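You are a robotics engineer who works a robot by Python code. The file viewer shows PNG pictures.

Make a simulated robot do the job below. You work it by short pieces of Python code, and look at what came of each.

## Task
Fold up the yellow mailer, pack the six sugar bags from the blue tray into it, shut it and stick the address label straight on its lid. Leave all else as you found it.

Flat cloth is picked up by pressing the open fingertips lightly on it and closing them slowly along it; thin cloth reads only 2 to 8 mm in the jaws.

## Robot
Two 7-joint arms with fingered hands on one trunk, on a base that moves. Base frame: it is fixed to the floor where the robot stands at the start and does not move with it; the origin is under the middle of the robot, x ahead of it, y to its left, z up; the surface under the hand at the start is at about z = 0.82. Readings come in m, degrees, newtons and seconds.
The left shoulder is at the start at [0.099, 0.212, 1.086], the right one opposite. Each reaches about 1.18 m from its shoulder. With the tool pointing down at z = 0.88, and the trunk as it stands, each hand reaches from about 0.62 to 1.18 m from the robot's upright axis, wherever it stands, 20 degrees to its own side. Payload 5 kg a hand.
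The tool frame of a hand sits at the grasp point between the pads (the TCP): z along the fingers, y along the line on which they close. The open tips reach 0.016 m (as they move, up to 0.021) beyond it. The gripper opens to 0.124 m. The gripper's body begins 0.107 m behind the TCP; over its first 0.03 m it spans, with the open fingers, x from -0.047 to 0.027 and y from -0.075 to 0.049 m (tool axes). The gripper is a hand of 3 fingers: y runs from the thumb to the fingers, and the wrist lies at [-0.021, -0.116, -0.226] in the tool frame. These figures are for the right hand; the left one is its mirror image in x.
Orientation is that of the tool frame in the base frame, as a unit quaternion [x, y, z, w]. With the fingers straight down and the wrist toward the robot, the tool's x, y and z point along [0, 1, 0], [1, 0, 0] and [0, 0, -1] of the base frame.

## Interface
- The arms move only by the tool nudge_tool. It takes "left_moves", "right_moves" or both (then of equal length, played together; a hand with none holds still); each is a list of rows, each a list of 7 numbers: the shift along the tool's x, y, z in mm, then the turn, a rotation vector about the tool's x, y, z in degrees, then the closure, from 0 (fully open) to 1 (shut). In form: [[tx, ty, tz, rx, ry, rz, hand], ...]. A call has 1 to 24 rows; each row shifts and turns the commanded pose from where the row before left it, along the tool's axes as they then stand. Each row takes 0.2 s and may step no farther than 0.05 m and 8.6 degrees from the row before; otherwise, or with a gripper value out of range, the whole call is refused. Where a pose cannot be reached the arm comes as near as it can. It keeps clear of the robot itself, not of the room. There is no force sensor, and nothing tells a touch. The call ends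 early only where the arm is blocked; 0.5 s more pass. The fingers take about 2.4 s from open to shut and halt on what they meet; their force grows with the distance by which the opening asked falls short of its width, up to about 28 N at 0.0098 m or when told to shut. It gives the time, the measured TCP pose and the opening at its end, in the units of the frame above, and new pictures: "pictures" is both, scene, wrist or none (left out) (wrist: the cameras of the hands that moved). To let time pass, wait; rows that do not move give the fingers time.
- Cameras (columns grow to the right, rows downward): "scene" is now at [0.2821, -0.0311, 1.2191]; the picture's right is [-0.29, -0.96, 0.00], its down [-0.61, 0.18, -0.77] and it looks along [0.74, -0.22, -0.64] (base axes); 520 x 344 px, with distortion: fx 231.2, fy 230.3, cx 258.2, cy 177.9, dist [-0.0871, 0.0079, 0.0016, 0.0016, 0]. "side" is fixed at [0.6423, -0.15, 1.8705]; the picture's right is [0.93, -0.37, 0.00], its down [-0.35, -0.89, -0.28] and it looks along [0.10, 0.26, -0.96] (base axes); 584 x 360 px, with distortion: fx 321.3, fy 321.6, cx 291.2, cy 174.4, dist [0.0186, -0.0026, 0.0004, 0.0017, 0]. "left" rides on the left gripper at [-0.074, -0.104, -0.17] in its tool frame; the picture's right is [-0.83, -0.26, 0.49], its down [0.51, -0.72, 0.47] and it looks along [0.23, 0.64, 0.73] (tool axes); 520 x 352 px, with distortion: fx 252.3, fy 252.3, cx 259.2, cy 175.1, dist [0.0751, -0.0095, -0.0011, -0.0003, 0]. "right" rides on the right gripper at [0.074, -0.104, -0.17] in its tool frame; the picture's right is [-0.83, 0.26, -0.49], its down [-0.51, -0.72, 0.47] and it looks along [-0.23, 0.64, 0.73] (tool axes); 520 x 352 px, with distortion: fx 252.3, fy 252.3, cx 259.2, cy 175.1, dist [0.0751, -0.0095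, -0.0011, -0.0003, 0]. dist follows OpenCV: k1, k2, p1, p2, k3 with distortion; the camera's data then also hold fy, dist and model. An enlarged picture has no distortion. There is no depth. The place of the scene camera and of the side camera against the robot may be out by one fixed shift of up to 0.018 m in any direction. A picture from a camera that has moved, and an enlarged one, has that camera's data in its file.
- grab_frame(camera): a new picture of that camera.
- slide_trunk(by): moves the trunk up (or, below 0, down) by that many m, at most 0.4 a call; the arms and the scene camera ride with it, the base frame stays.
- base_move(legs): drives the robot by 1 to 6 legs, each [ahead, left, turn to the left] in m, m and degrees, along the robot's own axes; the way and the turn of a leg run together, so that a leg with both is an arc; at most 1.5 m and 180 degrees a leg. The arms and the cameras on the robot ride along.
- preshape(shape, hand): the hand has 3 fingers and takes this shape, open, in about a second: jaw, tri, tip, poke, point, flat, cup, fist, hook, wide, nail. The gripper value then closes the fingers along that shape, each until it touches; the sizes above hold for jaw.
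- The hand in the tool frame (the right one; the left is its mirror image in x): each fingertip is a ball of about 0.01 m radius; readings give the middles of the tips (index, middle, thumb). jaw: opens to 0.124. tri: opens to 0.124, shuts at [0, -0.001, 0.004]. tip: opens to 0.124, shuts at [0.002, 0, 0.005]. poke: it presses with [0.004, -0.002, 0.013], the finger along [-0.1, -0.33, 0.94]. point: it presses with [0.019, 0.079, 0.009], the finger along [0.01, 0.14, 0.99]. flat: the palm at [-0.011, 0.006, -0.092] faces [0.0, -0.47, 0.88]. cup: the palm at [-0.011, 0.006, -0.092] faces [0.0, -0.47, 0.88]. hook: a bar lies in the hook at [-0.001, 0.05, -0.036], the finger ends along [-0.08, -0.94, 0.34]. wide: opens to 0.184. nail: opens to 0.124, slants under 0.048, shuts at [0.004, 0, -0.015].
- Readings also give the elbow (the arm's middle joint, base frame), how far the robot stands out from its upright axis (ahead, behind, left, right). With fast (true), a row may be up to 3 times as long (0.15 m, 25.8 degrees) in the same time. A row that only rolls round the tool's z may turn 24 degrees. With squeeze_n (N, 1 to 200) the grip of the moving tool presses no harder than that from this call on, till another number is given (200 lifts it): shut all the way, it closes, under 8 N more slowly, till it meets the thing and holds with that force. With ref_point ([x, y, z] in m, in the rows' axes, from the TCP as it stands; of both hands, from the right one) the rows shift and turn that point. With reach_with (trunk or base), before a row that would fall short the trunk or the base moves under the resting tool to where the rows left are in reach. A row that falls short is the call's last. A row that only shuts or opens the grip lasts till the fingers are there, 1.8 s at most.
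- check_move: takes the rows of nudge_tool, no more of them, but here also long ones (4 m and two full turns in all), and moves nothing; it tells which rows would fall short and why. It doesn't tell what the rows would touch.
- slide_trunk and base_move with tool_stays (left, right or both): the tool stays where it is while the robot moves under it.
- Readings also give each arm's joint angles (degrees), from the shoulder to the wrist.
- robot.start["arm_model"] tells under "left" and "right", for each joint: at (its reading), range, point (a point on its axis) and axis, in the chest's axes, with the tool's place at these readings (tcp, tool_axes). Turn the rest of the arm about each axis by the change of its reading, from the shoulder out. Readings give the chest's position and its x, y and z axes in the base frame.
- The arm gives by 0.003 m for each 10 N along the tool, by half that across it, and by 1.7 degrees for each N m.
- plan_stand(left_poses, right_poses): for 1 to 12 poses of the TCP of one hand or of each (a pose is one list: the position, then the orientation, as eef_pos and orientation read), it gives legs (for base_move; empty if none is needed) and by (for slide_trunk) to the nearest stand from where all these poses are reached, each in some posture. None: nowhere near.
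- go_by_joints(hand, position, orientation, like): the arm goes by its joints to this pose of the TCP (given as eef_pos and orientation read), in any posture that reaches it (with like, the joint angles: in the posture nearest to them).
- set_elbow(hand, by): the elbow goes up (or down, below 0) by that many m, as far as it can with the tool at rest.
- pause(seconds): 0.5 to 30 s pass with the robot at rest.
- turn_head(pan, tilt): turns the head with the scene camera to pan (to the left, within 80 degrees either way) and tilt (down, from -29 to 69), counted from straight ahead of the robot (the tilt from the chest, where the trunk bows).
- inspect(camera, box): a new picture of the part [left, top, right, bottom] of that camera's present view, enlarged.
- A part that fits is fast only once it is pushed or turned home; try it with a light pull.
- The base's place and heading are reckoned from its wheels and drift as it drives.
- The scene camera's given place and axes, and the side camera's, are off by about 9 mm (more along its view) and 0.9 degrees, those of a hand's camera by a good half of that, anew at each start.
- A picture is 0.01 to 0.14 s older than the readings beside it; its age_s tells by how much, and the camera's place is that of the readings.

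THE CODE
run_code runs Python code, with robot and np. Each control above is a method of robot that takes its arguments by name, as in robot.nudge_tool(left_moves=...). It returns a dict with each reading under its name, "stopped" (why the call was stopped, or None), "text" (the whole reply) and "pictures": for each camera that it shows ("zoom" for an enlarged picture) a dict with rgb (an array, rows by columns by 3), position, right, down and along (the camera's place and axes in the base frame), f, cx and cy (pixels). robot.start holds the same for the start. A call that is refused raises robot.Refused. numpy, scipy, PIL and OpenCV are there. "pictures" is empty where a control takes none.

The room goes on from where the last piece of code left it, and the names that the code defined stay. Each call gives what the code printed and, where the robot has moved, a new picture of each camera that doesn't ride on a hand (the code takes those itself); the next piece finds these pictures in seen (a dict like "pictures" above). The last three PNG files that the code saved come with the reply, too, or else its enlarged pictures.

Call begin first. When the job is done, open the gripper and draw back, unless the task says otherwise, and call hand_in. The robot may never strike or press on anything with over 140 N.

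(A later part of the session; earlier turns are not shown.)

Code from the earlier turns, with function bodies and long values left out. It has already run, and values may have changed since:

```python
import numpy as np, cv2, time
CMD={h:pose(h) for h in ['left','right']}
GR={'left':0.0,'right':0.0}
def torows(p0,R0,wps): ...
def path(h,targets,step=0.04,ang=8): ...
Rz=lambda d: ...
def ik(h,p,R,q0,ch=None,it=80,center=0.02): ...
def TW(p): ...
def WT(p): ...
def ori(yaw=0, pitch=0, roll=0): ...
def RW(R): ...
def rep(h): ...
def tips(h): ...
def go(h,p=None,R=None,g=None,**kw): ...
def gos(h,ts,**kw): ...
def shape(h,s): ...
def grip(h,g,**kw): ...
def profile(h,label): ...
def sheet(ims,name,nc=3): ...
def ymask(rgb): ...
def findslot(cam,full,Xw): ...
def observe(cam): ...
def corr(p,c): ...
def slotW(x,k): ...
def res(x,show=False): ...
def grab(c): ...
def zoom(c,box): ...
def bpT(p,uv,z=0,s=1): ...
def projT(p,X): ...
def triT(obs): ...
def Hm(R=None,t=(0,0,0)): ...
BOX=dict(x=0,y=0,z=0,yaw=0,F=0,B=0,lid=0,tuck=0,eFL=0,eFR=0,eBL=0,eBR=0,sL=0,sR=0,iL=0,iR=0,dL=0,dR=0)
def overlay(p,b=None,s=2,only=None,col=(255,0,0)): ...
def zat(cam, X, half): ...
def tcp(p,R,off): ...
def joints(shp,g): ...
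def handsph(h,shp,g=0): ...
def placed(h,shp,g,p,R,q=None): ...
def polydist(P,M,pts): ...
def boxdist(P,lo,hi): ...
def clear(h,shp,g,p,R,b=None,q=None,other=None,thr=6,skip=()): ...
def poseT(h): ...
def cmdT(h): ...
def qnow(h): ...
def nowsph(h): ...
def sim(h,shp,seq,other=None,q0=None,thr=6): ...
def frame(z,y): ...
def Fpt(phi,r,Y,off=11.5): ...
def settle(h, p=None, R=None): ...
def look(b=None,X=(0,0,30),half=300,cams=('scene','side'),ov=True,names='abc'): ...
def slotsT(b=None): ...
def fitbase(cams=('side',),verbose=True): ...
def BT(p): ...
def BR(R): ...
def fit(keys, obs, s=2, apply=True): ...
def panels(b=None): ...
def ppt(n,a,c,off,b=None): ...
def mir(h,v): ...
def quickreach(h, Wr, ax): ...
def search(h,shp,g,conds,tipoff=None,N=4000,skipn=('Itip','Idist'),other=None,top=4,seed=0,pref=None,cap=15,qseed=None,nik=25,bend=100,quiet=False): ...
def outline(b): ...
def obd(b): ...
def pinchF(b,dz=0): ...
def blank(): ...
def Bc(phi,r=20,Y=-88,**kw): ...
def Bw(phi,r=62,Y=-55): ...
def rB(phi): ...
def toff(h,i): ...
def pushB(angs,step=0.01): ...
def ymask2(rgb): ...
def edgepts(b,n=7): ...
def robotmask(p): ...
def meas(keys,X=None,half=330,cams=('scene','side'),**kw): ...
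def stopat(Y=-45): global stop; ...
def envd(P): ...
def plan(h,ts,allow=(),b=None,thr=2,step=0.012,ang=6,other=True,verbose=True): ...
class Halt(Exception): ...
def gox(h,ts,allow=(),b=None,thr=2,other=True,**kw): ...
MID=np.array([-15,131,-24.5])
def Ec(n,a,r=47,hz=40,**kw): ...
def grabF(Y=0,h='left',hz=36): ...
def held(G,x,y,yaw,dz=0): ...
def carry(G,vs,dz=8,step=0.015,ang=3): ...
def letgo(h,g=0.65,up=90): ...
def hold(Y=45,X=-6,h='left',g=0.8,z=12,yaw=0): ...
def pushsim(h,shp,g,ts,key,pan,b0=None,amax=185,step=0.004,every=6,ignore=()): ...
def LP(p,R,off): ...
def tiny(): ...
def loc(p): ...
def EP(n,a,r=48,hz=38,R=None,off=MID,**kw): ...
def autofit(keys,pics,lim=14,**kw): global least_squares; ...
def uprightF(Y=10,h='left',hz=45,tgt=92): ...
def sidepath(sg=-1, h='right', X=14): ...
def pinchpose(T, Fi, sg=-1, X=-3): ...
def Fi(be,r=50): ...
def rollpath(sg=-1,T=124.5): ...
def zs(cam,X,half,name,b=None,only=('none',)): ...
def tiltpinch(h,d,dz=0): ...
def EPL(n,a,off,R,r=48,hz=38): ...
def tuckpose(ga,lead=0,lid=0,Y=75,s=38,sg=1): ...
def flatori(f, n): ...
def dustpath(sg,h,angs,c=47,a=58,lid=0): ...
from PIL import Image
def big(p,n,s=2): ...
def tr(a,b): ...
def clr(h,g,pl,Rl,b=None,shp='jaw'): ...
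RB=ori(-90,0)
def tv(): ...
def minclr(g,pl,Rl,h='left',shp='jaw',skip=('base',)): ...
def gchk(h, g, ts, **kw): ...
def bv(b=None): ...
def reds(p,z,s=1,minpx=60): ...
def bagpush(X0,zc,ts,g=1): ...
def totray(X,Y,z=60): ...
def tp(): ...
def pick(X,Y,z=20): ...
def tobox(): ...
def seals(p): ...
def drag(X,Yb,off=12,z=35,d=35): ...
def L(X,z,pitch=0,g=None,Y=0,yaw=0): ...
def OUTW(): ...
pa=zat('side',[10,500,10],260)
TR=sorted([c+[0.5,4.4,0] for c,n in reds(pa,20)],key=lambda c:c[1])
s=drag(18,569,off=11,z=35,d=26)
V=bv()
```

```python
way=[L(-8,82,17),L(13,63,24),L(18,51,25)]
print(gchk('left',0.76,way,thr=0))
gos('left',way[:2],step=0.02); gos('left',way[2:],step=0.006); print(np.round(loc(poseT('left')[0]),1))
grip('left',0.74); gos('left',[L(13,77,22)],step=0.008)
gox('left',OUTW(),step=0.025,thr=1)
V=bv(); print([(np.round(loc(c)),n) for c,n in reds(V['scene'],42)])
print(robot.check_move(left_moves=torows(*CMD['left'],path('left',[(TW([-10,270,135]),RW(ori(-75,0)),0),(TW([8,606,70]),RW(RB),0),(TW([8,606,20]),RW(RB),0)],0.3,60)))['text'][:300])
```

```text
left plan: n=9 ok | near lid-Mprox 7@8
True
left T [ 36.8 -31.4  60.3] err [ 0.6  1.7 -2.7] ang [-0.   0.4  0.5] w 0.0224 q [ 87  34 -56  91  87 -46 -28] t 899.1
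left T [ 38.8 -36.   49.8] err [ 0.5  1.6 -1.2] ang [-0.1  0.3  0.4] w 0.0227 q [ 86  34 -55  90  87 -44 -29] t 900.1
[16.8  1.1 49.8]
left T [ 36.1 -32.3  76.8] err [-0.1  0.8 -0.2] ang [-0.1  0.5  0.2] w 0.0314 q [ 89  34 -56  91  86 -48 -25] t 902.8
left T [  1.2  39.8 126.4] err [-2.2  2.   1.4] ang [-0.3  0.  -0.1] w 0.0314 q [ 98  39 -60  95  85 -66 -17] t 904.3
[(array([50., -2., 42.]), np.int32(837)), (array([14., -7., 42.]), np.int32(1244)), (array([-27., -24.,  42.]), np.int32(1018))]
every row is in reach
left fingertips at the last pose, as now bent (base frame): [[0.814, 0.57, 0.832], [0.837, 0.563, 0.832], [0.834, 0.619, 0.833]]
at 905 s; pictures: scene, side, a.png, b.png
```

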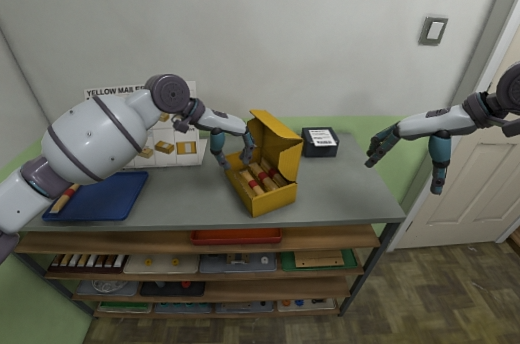

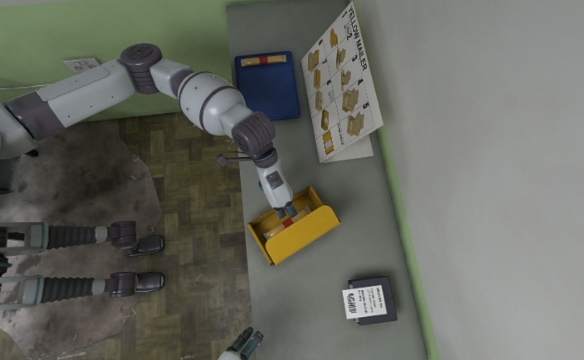

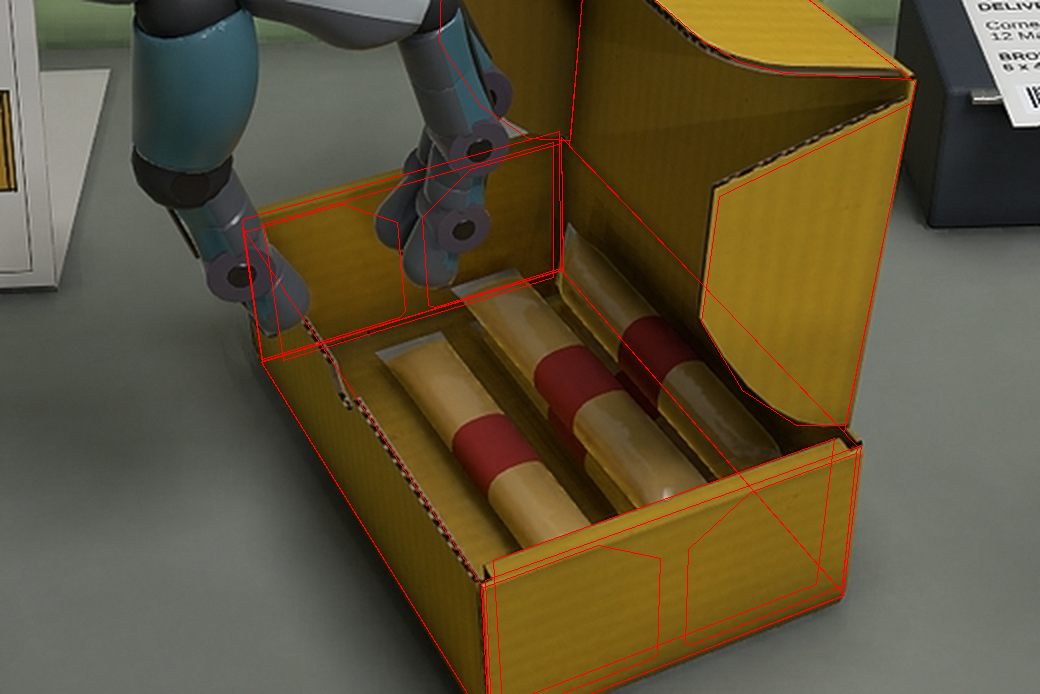

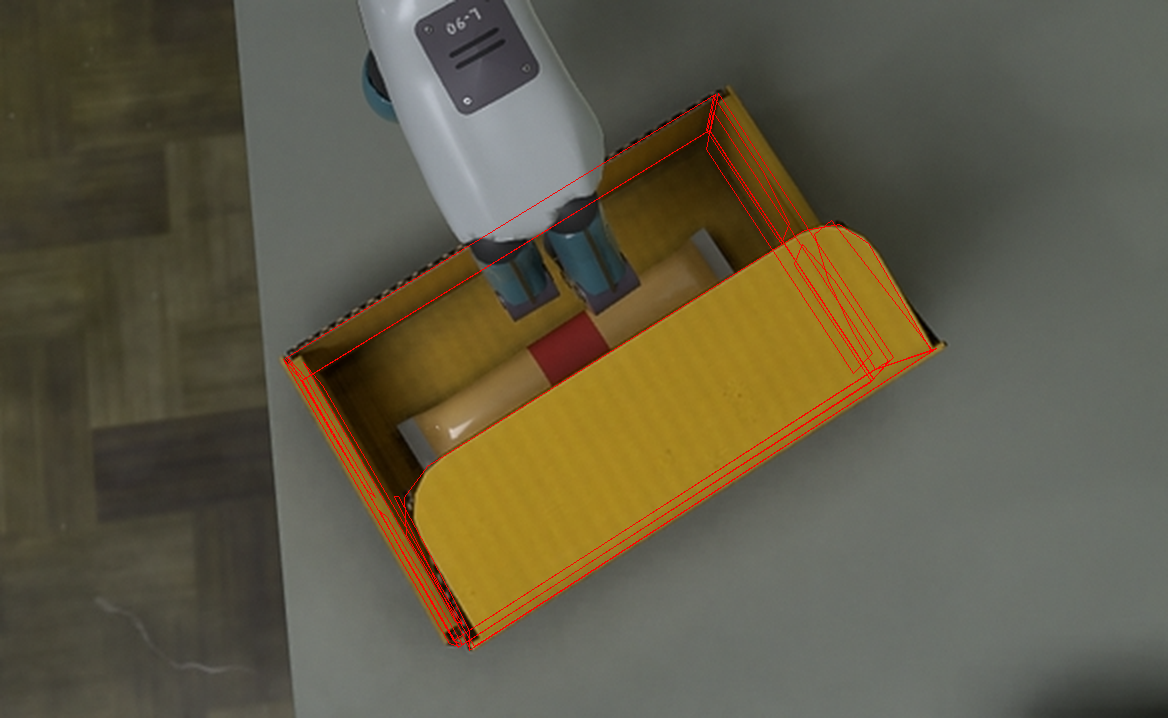

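```python
grip('left',1)
gox('left',[L(-30,95,5),L(-19,62,0)],step=0.02,thr=1); gox('left',[L(-19,44,0),L(4,43,8)],step=0.007,thr=1)
gox('left',[L(-4,52,8),L(-10,72,8)]+OUTW(),step=0.025,thr=1)
meas(['x','y','yaw','lid'],BT([0,0,60]),190); Image.open('a.png').save('c.png')
s=drag(8,612.5,off=11,z=36,d=40)
```

```text
left T [22.1 -2.6 59.5] err [-0.6  1.4 -2.5] ang [-0.4  0.4  0.1] w 0.0001 q [ 98  32 -64  88  81 -66 -17] t 910.9
left T [ 31.4 -23.2  43. ] err [-1.   1.6  0. ] ang [-0.3  0.1  0.2] w 0.0001 q [ 94  32 -62  88  80 -58 -20] t 912.9
left T [  3.3  39.4 122.4] err [-0.2  1.6 -2.6] ang [-0.1  0.1  0.1] w 0.0001 q [ 98  38 -59  94  85 -66 -17] t 914.9
x=32.0(0.3) y=-23.0(0.2) yaw=-65.7(0.1) lid=-5.6(0.1) med res 0.37 n 287
left T [  6.4 595.4  68.8] err [-1.6  0.9 -1.2] ang [-0.3  0.3  0.1] w 0.0359 q [ 105   48  -54   32  100 -104 -104] t 921.6
   tips [[-2.2, 567.4, 31.4], [22.5, 566.9, 31.8], [6.8, 624.6, 33.7]]
left T [  7.9 557.2  35.4] err [-0.1  2.7  3.4] ang [ 0.5 -0.1  0.1] w 0.0355 q [100  50 -55  42 104 -99 -99] t 927.2
   tips [[-1.4, 529.3, 29.5], [23.3, 528.7, 29.9], [8.1, 586.2, 31.3]]
[[-72.4 574.4  12.5]]
at 928 s; pictures: scene, side, c.png, b.png, a.png
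```

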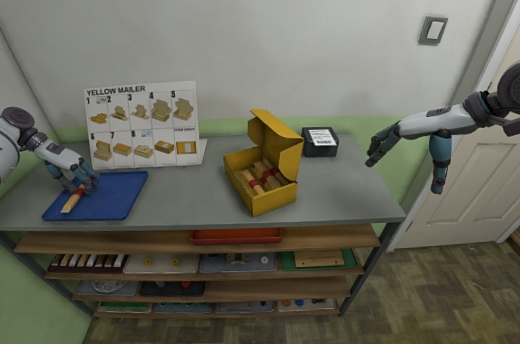

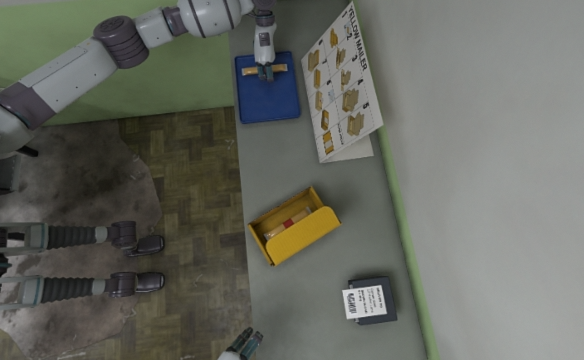

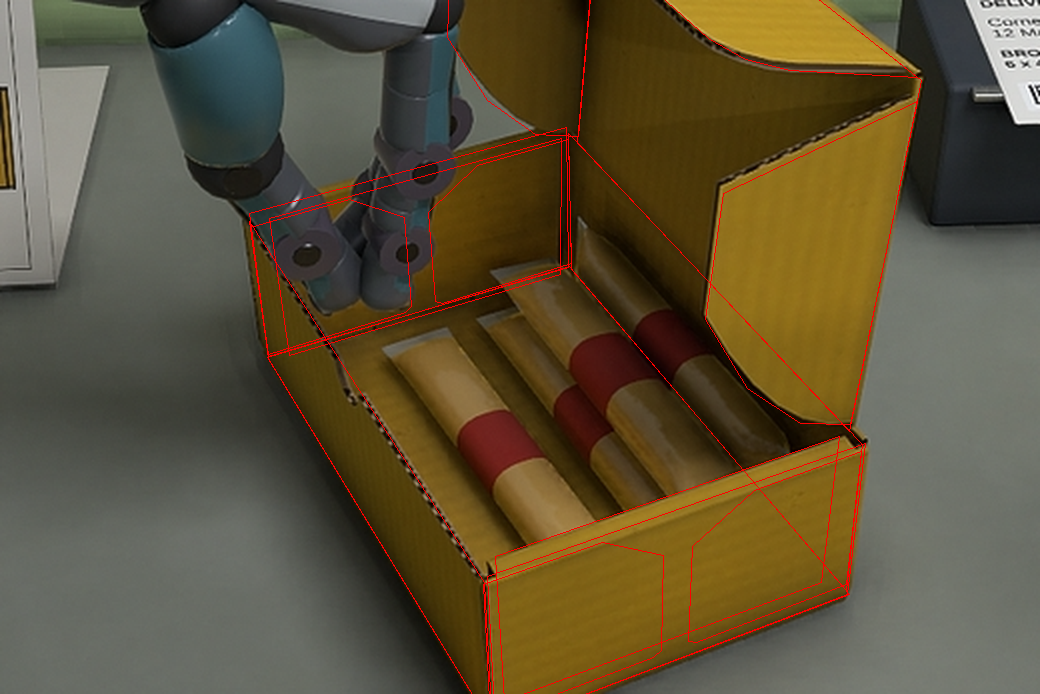

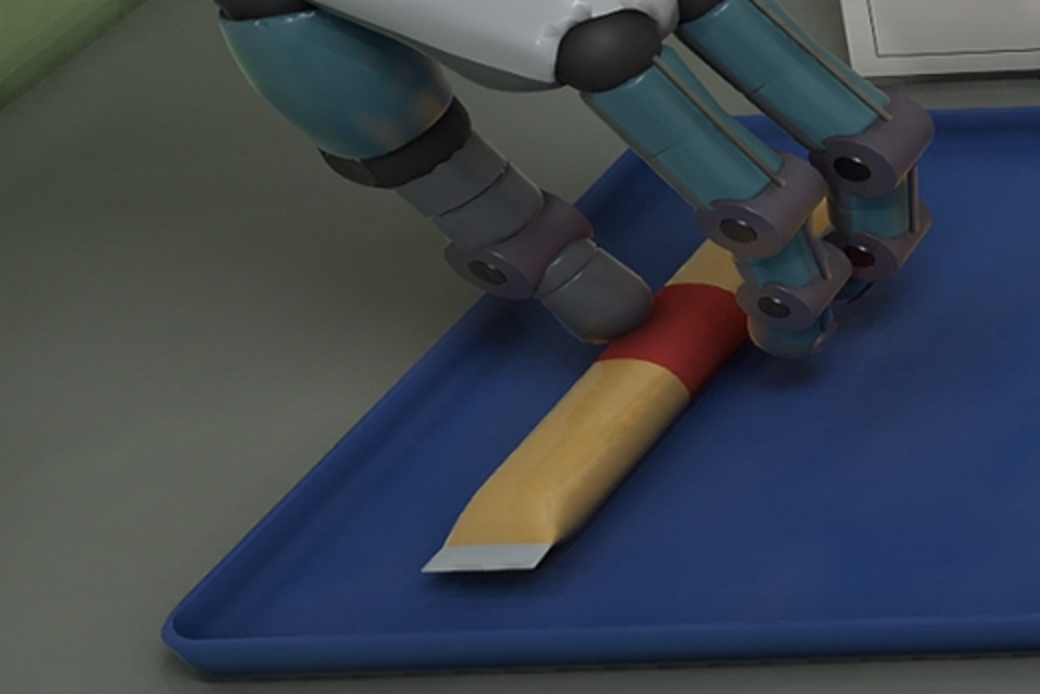

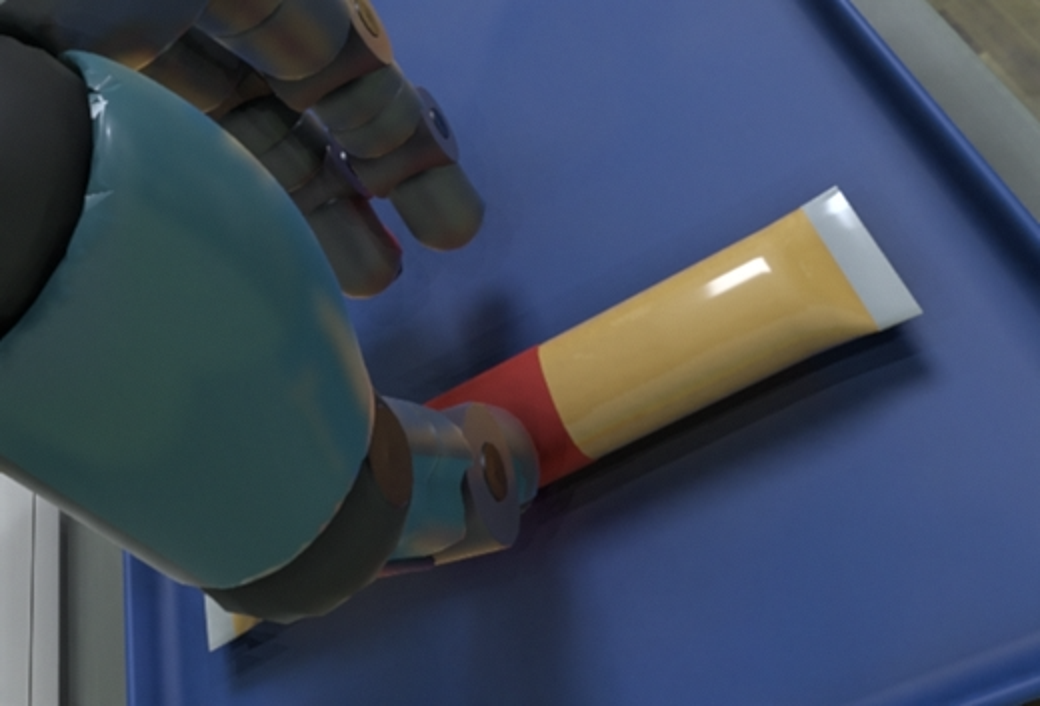

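```python
pick(7.5,574)
tobox(); V=bv()
way=[L(-15,82,12),L(-2,66,12),L(-1,56,12)]
print(gchk('left',0.74,way,thr=0))
```

```text
left T [  6.2 574.4  20.9] err [-1.3  0.4  0.9] ang [0.2 0.  0.2] w 0.0368 q [ 101   49  -55   36  102 -100 -103] t 931.8
   tips [[-1.6, 546.3, 16.1], [21.6, 546.0, 15.5], [6.3, 603.4, 16.7]]
left T [  6.5 575.5  20.2] err [-1.   1.5  0.2] ang [0.2 0.  0.2] w 0.0216 q [ 101   49  -55   37  102 -100 -103] t 932.6
   tips [[-1.4, 555.1, 15.0], [22.6, 554.7, 15.5], [6.6, 600.2, 16.4]]
left T [  7.1 574.2  43.4] err [-0.4  0.2 -1.6] ang [-0.1  0.1  0.2] w 0.0211 q [ 102   49  -54   38  102 -101 -101] t 934.0
left T [  7.4 419.8 102.4] err [-0.1 -0.2 -2.6] ang [0.2 0.1 0.2] w 0.0208 q [ 99  52 -53  65 106 -94 -78] t 935.8
left T [ 16.8  10.3 106.2] err [-0.8  1.4 -1.8] ang [0.2 0.2 0.4] w 0.0222 q [ 96  36 -59  93  84 -61 -19] t 940.2
left plan: n=6 ok | near 
True
at 943 s; pictures: scene, side, a.png, b.png
```

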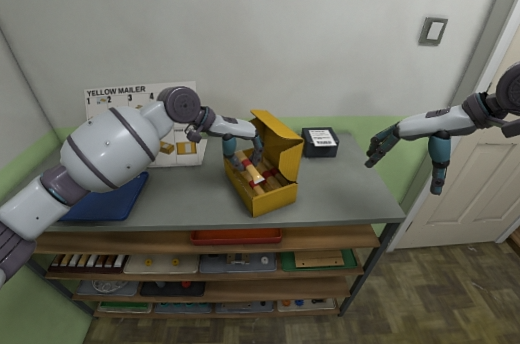

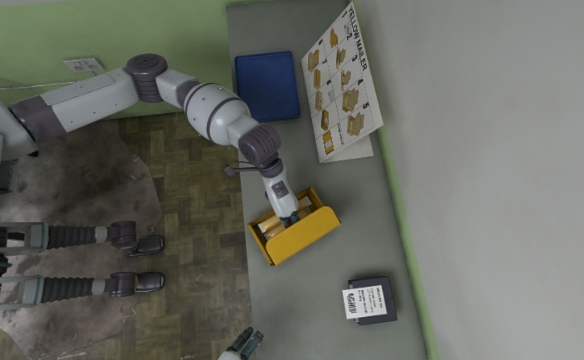

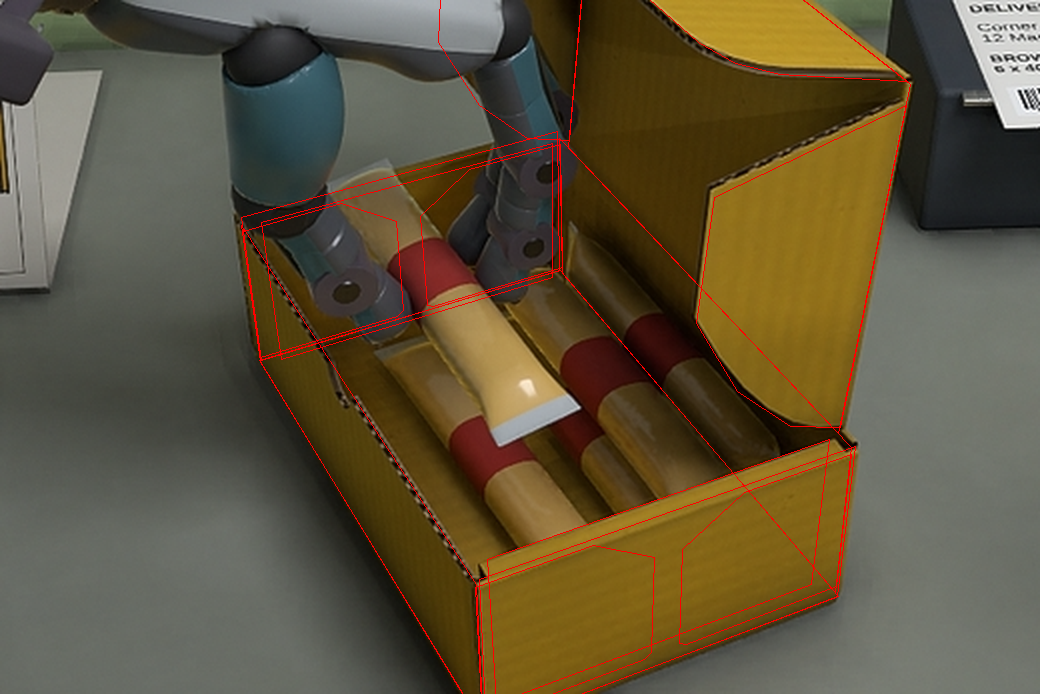

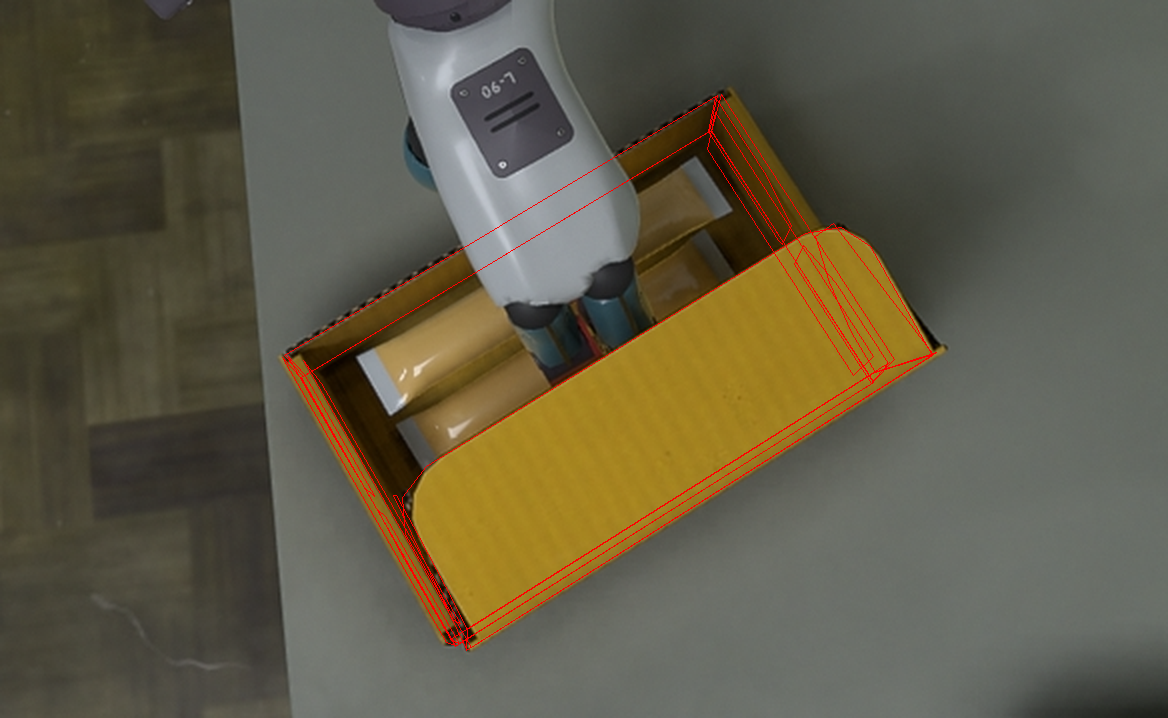

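```python
gos('left',[L(-15,82,12,Y=-2),L(-2,66,12,Y=-2)],step=0.02); gos('left',[L(-1,56,12,Y=-2)],step=0.006); print(np.round(loc(poseT('left')[0]),1))
grip('left',0.74); gos('left',[L(-4,80,12)],step=0.008)
gox('left',OUTW(),step=0.025,thr=1)
V=meas(['x','y','yaw','lid'],BT([0,0,60]),190); big(grab('left'),'c.png')
```

```text
left T [ 29.1 -22.8  66.1] err [-0.2 -0.8  0.1] ang [-0.1 -0.1 -0.4] w 0.0216 q [ 93  33 -60  90  83 -56 -22] t 945.9
left T [ 30.4 -24.2  56.8] err [ 0.7 -1.3  0.8] ang [-0.2 -0.1 -0.4] w 0.0216 q [ 92  33 -60  89  83 -55 -22] t 946.9
[ 0.4 -1.9 56.8]
left T [ 31.9 -20.9  78.2] err [ 1.6 -1.6 -1.8] ang [-0.2 -0.2 -0.4] w 0.0316 q [ 94  33 -59  90  83 -57 -22] t 949.5
left T [  6.4  35.3 123.4] err [ 1.1 -0.9 -1.6] ang [ 0.   0.1 -0.2] w 0.0316 q [ 99  38 -60  94  85 -66 -18] t 951.1
x=32.0(0.3) y=-23.2(0.2) yaw=-65.6(0.1) lid=-5.6(0.1) med res 0.35 n 279
at 953 s; pictures: scene, side, a.png, b.png, c.png
```

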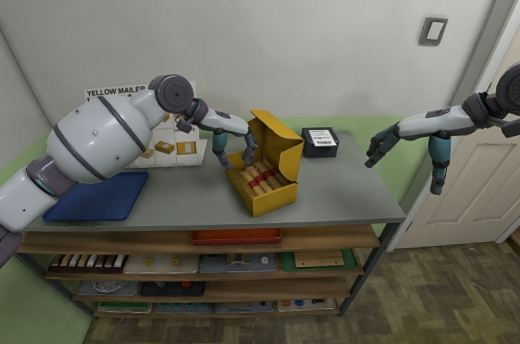

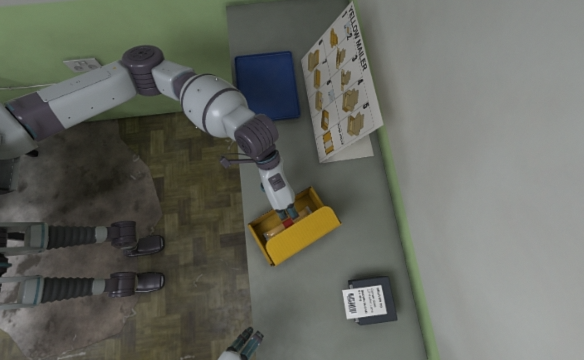

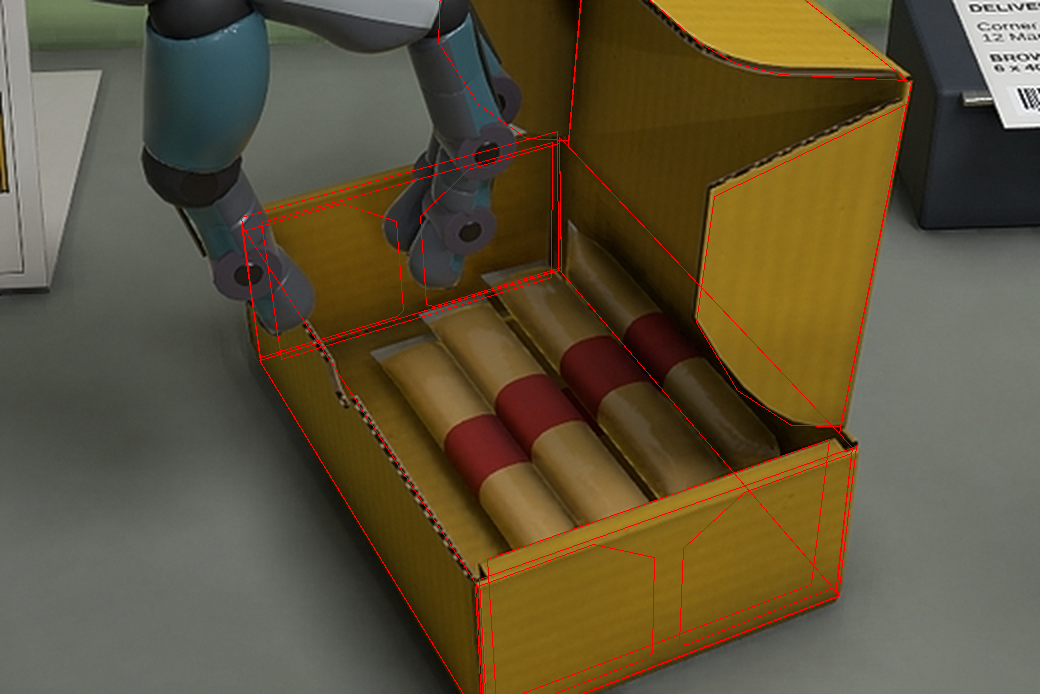

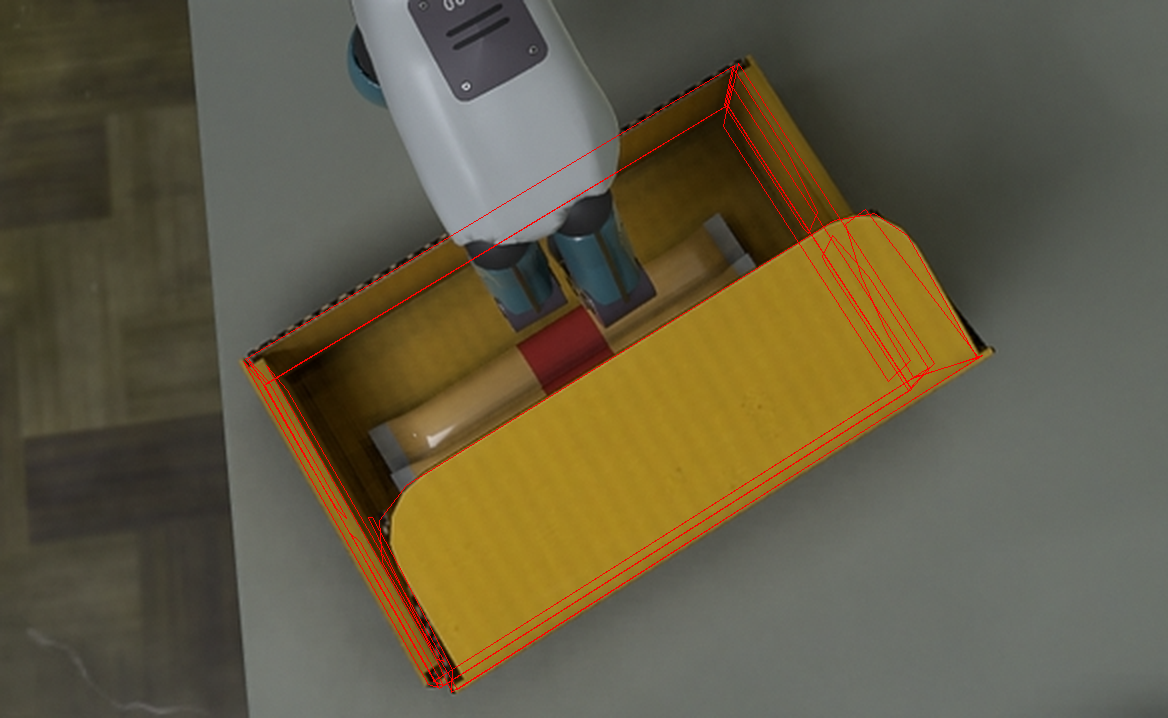

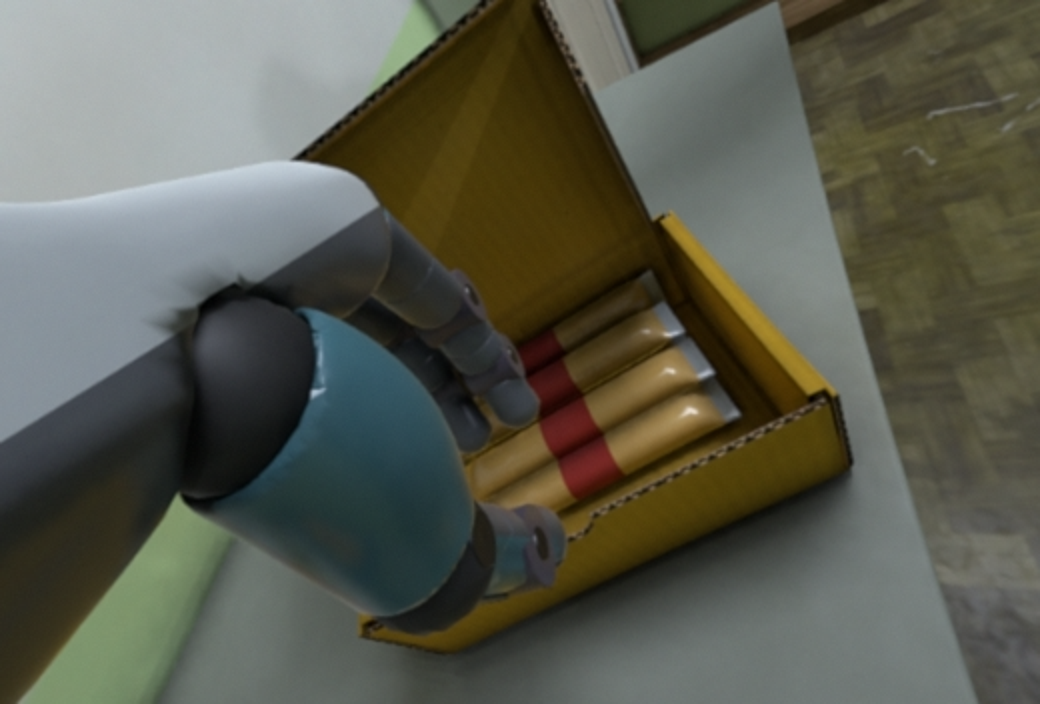

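```python
for ph,ta in [(-5.6,77.5),(62,102),(66,104),(70,102),(90,88)]:
    b={'lid':ph,'tuck':ta}; print(ph,ta,'hinge',np.round(loc(ppt('tuck',0,0,0,b)),1),'tip',np.round(loc(ppt('tuck',64,0,0,b)),1),'ball',np.round(loc(ppt('tuck',42,0,-11.5,b)),1))
print(np.round(loc(ppt('lid',0,0,0)),1),np.round(loc(ppt('F',70,0,0)),1), panels()['tuck'][1], panels()['dL'][1], panels()['F'][1])
```

```text
-5.6 77.5 hinge [ 82.  -0. 205.] tip [ 21.    0.  224.4] ball [ 45.5  -0.  228.7]
62 102 hinge [-48.8   0.  133.5] tip [-66.    0.   71.8] ball [-71.2   0.   96.1]
66 104 hinge [-52.9   0.  125.1] tip [-63.5   0.   61.9] ball [-71.2   0.   85.5]
70 102 hinge [-56.3   0.  116.4] tip [-64.7   0.   52.9] ball [-73.2   0.   76.2]
90 88 hinge [-64.    0.   70.5] tip [-65.8   0.    6.5] ball [-76.7   0.   28.8]
[70.   0.  71.5] [-70.7   0.   71.5] [[ -26.1484 -139.5285  204.9593]
 [ -45.0429  -97.8764  219.523 ]
 [ -44.3025  -84.9847  223.1639]
 [ -34.4318  -75.2755  224.681 ]
 [ 114.9198   -7.5254  224.681 ]
 [ 128.7269   -6.4937  223.1639]
 [ 138.9146  -14.428   219.523 ]
 [ 157.8091  -56.0801  204.9593]] [[154.7832 -44.5683  74.4858]
 [146.3406 -27.0218  81.2567]
 [137.159   -8.0058 103.2359]
 [130.1098   6.5222 135.8127]
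 [131.8119   2.77   181.6278]
 [159.3715 -54.6829 197.9874]] [[104.8436  87.3069   1.5   ]
 [104.7442  87.5259  70.4996]
 [-99.2483  -5.0109  70.4996]
 [-99.1489  -5.2299   1.5   ]]
at 953 s; pictures: none, as the robot has not moved
```

```python
def thumboff(g):
    N,P,Rr=handsph('left','jaw',g); return P[list(N).index('Ttip')]
def wedge(ph,ta,s,pitch,g,Y=0):
    b={'lid':ph,'tuck':ta}; R=BR(ori(0,pitch)); return tcp(ppt('tuck',s,Y,-11.5,b),R,thumboff(g)),R
def wclr(ph,ta,s,pitch,g):
    p,R=wedge(ph,ta,s,pitch,g); N,P,Rr=placed('left','jaw',g,p,R); PN=panels({**BOX,'lid':ph,'tuck':ta}); o={}
    k=np.array([n!='Ttip' for n in N])
    for n in ('lid','tuck','F'):
        d=(polydist(P,*PN[n])-Rr); d=np.where(k|(n=='F'),d,99); o[n]=(round(float(d.min()),1),str(N[d.argmin()]))
    return o
for g in (0.55,0.6):
  q=qnow('left'); print('g',g)
  for ph,ta,s in [(-5.6,77.5,52),(10,82,50),(25,90,47),(40,98,44),(52,105,42),(60,108,41),(67,106,40)]:
    best=None
    for pitch in range(-25,50):
        o=wclr(ph,ta,s,pitch,g)
        if o['lid'][0]>2.5 and o['tuck'][0]>-0.5: best=pitch; break
    if best is None: print(ph,'none'); continue
    p,R=wedge(ph,ta,s,best,g); q,e,m=ik('left',TW(p),RW(R),q,it=40)
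    print(ph,ta,'pitch',best,o,np.round(loc(p)),np.round(q),round(e,4),round(m))
print(np.round([toff('left',i) for i in range(3)],1),GR['left'],np.round(thumboff(GR['left']),1))
```

```text
g 0.55
-5.6 77.5 pitch -25 {'lid': (9.4, 'Itip'), 'tuck': (6.8, 'Tdist'), 'F': (181.8, 'Ttip')} [ 72.  -0. 218.] [124.   9. -80.  59.  90. -89. -16.] 0.0 26
10 82 pitch -21 {'lid': (2.9, 'Itip'), 'tuck': (7.2, 'Tdist'), 'F': (145.2, 'Ttip')} [ 32.   0. 202.] [122.  17. -80.  70.  91. -85. -13.] 0.0 30
25 90 pitch -7 {'lid': (3.1, 'Itip'), 'tuck': (7.1, 'Tdist'), 'F': (106.3, 'Ttip')} [  3.   0. 181.] [114.  27. -72.  82.  88. -74. -13.] 0.0 41
40 98 pitch 5 {'lid': (2.7, 'Itip'), 'tuck': (6.8, 'Tdist'), 'F': (67.8, 'Ttip')} [-17.   0. 154.] [105.  34. -64.  90.  87. -65. -15.] 0.0 50
52 105 pitch 15 {'lid': (2.7, 'Itip'), 'tuck': (6.4, 'Tdist'), 'F': (37.4, 'Ttip')} [-27.   0. 131.] [ 95.  37. -58.  94.  87. -57. -20.] 0.0 50
60 108 pitch 22 {'lid': (2.9, 'Itip'), 'tuck': (6.1, 'Tdist'), 'F': (18.1, 'Ttip')} [-32.   0. 117.] [ 88.  38. -51.  95.  88. -52. -25.] 0.0 49
67 106 pitch 28 {'lid': (2.9, 'Itip'), 'tuck': (6.2, 'Tdist'), 'F': (2.5, 'Ttip')} [-38.   0. 105.] [ 81.  38. -45.  96.  89. -50. -31.] 0.0 48
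g 0.6
-5.6 77.5 pitch -25 {'lid': (3.5, 'Itip'), 'tuck': (3.7, 'Itip'), 'F': (181.8, 'Ttip')} [ 69.  -0. 220.] [124.  10. -80.  59.  91. -89. -16.] 0.0 26
10 82 pitch -12 {'lid': (2.7, 'Itip'), 'tuck': (5.5, 'Itip'), 'F': (145.2, 'Ttip')} [ 30.   0. 208.] [119.  22. -74.  76.  89. -79. -13.] 0.0 36
25 90 pitch 1 {'lid': (2.6, 'Itip'), 'tuck': (7.3, 'Tdist'), 'F': (106.3, 'Ttip')} [ -0.  -0. 186.] [110.  31. -67.  87.  87. -69. -14.] 0.0 46
40 98 pitch 13 {'lid': (2.8, 'Itip'), 'tuck': (7.2, 'Tdist'), 'F': (67.8, 'Ttip')} [-21.   0. 159.] [ 99.  36. -59.  93.  87. -60. -18.] 0.0 51
52 105 pitch 22 {'lid': (2.6, 'Itip'), 'tuck': (7.0, 'Tdist'), 'F': (37.4, 'Ttip')} [-32.   0. 135.] [ 90.  38. -52.  96.  88. -53. -24.] 0.0 48
60 108 pitch 29 {'lid': (2.9, 'Itip'), 'tuck': (6.8, 'Tdist'), 'F': (18.1, 'Ttip')} [-37.   0. 119.] [ 82.  38. -45.  97.  90. -49. -31.] 0.0 47
67 106 pitch 35 {'lid': (3.2, 'Itip'), 'tuck': (6.8, 'Tdist'), 'F': (2.5, 'Ttip')} [-43.   0. 107.] [ 74.  36. -37.  97.  92. -48. -37.] 0.0 47
[[ -8.3  24.3   5.1]
 [ 16.2  26.3   5.1]
 [ -0.2 -28.1   4.2]] 0.74 [ -0.  -25.9   3.4]
at 953 s; pictures: none, as the robot has not moved
```

```python
def stoppose(yawT,slope,gap=1.5,z=40,Y=0):
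    a=np.radians(yawT); s=np.radians(slope); f=np.array([np.cos(a)*np.cos(s),np.sin(a)*np.cos(s),-np.sin(s)])
    R=flatori(f,[0,0,-1]); return tcp(ppt('B',z,Y,-11.5-gap),R,MID),R
print(np.round(loc(ppt('B',40,0,-11.5)),1))
for yw in (70,85,100):
  for sl in (25,35,45):
    p,R=stoppose(yw,sl); q,e,m=ik('right',TW(p),RW(R),qnow('right'),it=60)
    N,P,Rr=placed('right','flat',0,p,R,q); D=envd(P); D.update({n:polydist(P,*v) for n,v in panels().items()})
    o=sorted([(round(float((d-Rr).min()),1),n,str(N[(d-Rr).argmin()])) for n,d in D.items()])[:4]
    print(yw,sl,np.round(p),np.round(q),round(e,4),round(m),o)
```

```text
[81.7  0.  41.6]
70 25 [  11. -207.  -15.] [ 75.  43. -41.  86.  95. -63. -50.] 0.0 52 [(-10.2, 'B', 'Itip'), (8.9, 'lid', 'Ttip'), (9.0, 'eBR', 'Ttip'), (10.5, 'sR', 'Ttip')]
70 35 [   8. -215.    6.] [ 84.  45. -50.  87.  91. -67. -42.] 0.0 48 [(-10.6, 'B', 'Itip'), (1.1, 'lid', 'Ttip'), (4.1, 'dR', 'Ttip'), (9.3, 'eBR', 'Ttip')]
70 45 [   7. -218.   29.] [ 94.  45. -60.  87.  88. -72. -36.] 0.0 43 [(-11.2, 'B', 'Itip'), (-4.1, 'lid', 'Ttip'), (3.2, 'dR', 'Ttip'), (10.9, 'iR', 'Ttip')]
85 25 [  41. -218.  -15.] [ 83.  37. -43.  70. 102. -77. -69.] 0.0 38 [(-1.5, 'B', 'Itip'), (15.4, 'lid', 'Imid'), (30.6, 'base', 'Mtip'), (31.6, 'table', 'Mtip')]
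85 35 [  40. -226.    6.] [ 90.  39. -53.  73.  99. -77. -63.] 0.0 38 [(-2.0, 'B', 'Itip'), (11.6, 'lid', 'Imid'), (27.3, 'dR', 'Ttip'), (30.3, 'eBR', 'Ttip')]
85 45 [  40. -230.   29.] [ 98.  40. -62.  75.  96. -79. -57.] 0.0 36 [(-2.8, 'B', 'Itip'), (7.7, 'lid', 'Imid'), (22.6, 'dR', 'Ttip'), (29.3, 'eBR', 'Ttip')]
100 25 [  72. -220.  -15.] [ 94.  29. -51.  49. 108. -90. -88.] 0.0 25 [(1.5, 'B', 'Mtip'), (21.2, 'lid', 'Mtip'), (30.6, 'base', 'Mtip'), (31.6, 'table', 'Mtip')]
100 35 [  74. -228.    6.] [ 98.  32. -59.  55. 105. -88. -82.] 0.0 27 [(1.5, 'B', 'Mtip'), (18.5, 'lid', 'Imid'), (30.6, 'base', 'Mtip'), (31.6, 'table', 'Mtip')]
100 45 [  75. -232.   29.] [103.  33. -66.  60. 101. -86. -77.] 0.0 29 [(1.5, 'B', 'Mtip'), (14.7, 'lid', 'Imid'), (30.6, 'base', 'Mtip'), (31.6, 'table', 'Mtip')]
at 953 s; pictures: none, as the robot has not moved
```

```python
shape('right','flat')
p,R=stoppose(89,32,gap=1,Y=16)
N,P,Rr=placed('right','flat',0,p,R); d=polydist(P,*panels()['B'])-Rr; print([(str(n),round(x,1),np.round(loc(q))) for n,x,q in zip(N,d,P) if 'tip' in n])
ex=Rz(BOX['yaw']).apply([1,0,0])
gox('right',[(p+40*ex+[-60,-20,70],R),(p+25*ex,R)]); settle('right')
gox('right',[(p+4*ex,R)],step=0.008,thr=0); print(np.round([loc(t) for t in tips('right')],1))
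grip('left',0.55)
pw,Rw=wedge(-5.6,77.5,52,-22,0.55)
way=[L(-90,190,0),L(-60,265,-10),(pw+[0,0,45],Rw),(pw+[0,0,14],Rw)]
print(plan('left',way))
```

```text
[('Itip', np.float64(0.0), array([ 82., -18.,  45.])), ('Mtip', np.float64(1.0), array([83., 16., 42.])), ('Ttip', np.float64(32.5), array([114., -74.,  66.]))]
right T [  74.7 -240.2   -1.3] err [ 0.9  0.6 -1. ] ang [-0.2 -0.2  0.6] w 0.0 q [ 91  33 -47  60  99 -84 -74] t 958.3
right T [  63.6 -221.6    1.2] err [-1.5  0.1  1.5] ang [ 0.3  0.3 -0.1] w 0.0 q [ 90  34 -47  64  98 -83 -71] t 961.2
[[ 84.5 -18.1  47.7]
 [ 86.3  14.8  43.1]
 [118.  -72.5  69.6]]
left plan: n=28 ok | near 
True
at 963 s; pictures: scene, side
```

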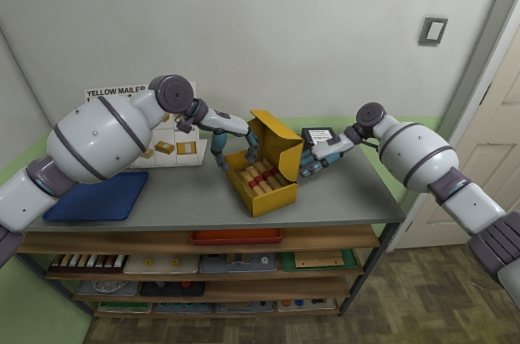

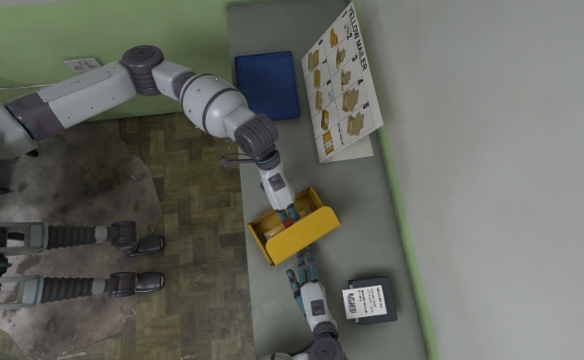

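```python
go('right',p+1*ex,R,step=0.003); print(np.round([loc(t) for t in tips('right')],1))
gox('left',way[:3],step=0.03); settle('left')
TOFF=np.array(toff('left',2)); print(TOFF,thumboff(0.55),[toff('left',i) for i in (0,1)])
def wedge(ph,ta,s,pitch,g=0.55,Y=0):
    b={'lid':ph,'tuck':ta}; R=BR(ori(0,pitch)); return tcp(ppt('tuck',s,Y,-11.5,b),R,TOFF),R
pw,Rw=wedge(-5.6,77.5,52,-22); gos('left',[(pw+[0,0,5],Rw)],step=0.01)
V=meas(['x','y','yaw','lid','tuck'],BT([10,0,150]),190); print(np.round([loc(t) for t in tips('left')],1))
```

```text
right T [  62.5 -217.9    1.2] err [-1.5  1.1  1.5] ang [ 0.3  0.3 -0.2] w 0.0 q [ 89  34 -47  64  98 -83 -70] t 963.3
[[ 81.6 -18.2  45.7]
 [ 82.6  15.5  43.1]
 [114.1 -71.9  69.7]]
left T [ 62.7 -92.  264.4] err [ 0.9 -2.9 -0.7] ang [ 0.  -0.1 -0.3] w 0.0533 q [123   8 -70  58  84 -94 -16] t 966.8
[  0.4 -38.2   4.9] [ -0.     -38.0833   2.9167] [array([-8.2, 37.1,  4.6]), array([16.1, 37.7,  4.2])]
left T [ 62.4 -87.6 226.4] err [ 0.5  2.4 -0.5] ang [ 0.  -0.1 -0.3] w 0.0533 q [120  10 -71  61  84 -92 -16] t 969.7
x=30.8(0.6) y=-17.9(0.3) yaw=-66.3(0.2) lid=-6.0(0.3) tuck=78.4(1.1) med res 1.00 n 216
[[109.2  -7.2 208.2]
 [109.8  17.1 208.4]
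 [ 39.2   0.9 236.2]]
at 970 s; pictures: scene, side, a.png, b.png
```

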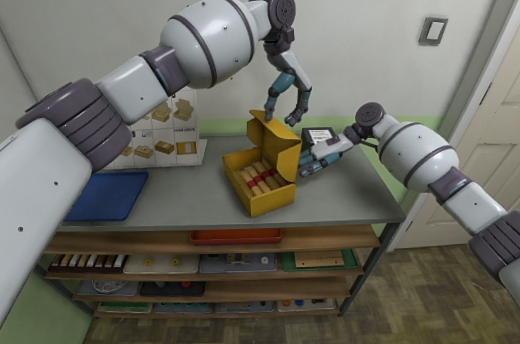

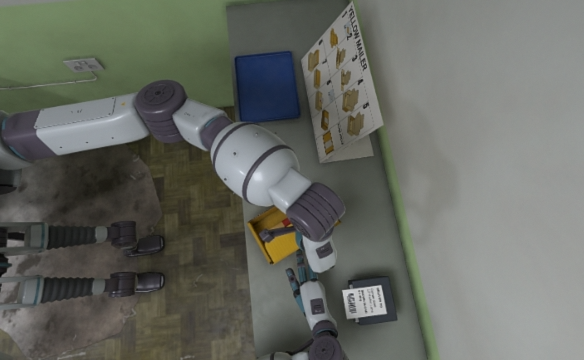

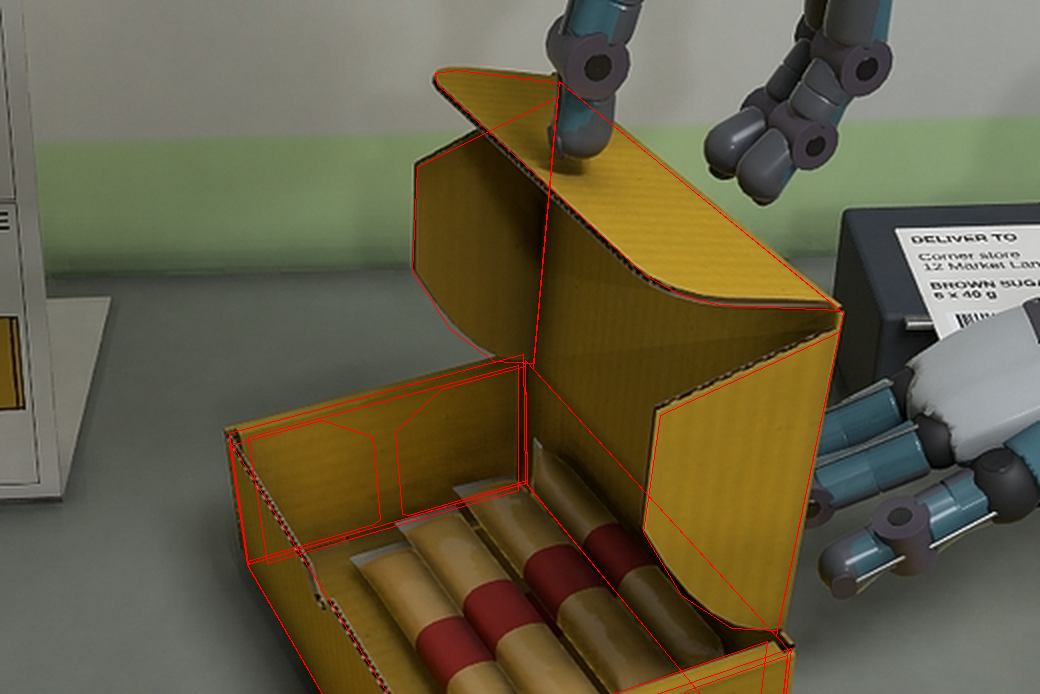

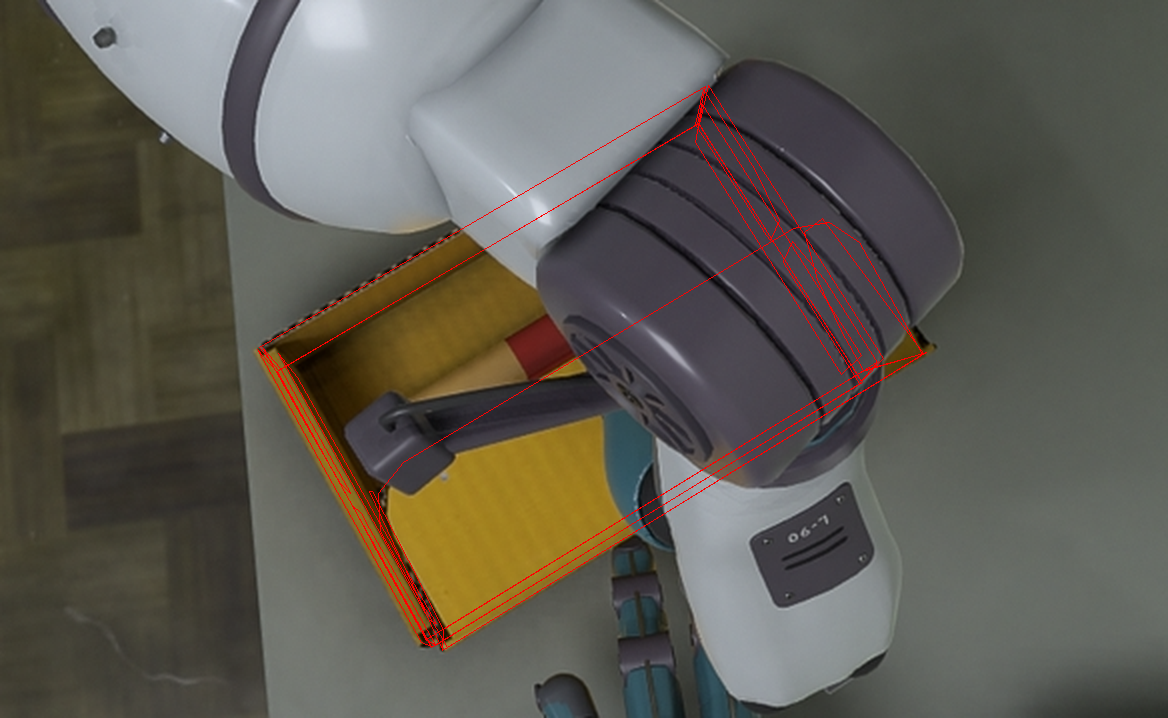

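```python
KP=np.array([(-6,78,52,-22),(10,83,50,-18),(25,90,47,-6),(40,98,44,6),(52,105,42,16),(60,108,41,23),(67,106,40,28)],float)
def key(ph): return [ph]+[np.interp(ph,KP[:,0],KP[:,i]) for i in (1,2,3)]
pw,Rw=wedge(*key(-6)); gos('left',[(pw+[0,0,4],Rw),(pw,Rw)],step=0.005)
gos('left',[wedge(*key(ph)) for ph in (-3,0,5,10,15,20,25)],step=0.006,ang=3)
BOX.update(lid=25,tuck=90)
V=meas(['x','y','yaw','lid','tuck'],BT([0,0,115]),200); print(np.round([loc(t) for t in tips('left')],1))
```

```text
left T [ 61.5 -83.6 221.7] err [ 1.2  2.3 -0.1] ang [ 0.  -0.1 -0.2] w 0.0536 q [120  10 -71  62  84 -92 -16] t 970.6
left T [ 30.1 -20.  185.2] err [-1.8  1.3  1.6] ang [-0.1 -0.2 -0.2] w 0.0556 q [110  27 -64  83  84 -78 -14] t 974.6
x=32.6(0.4) y=-16.0(0.2) yaw=-66.6(0.1) lid=20.8(0.2) tuck=92.9(1.8) med res 1.16 n 302
[[ 39.1 -12.  176.8]
 [ 39.7  12.3 177.2]
 [-36.   -3.8 184.9]]
at 975 s; pictures: scene, side, a.png, b.png
```

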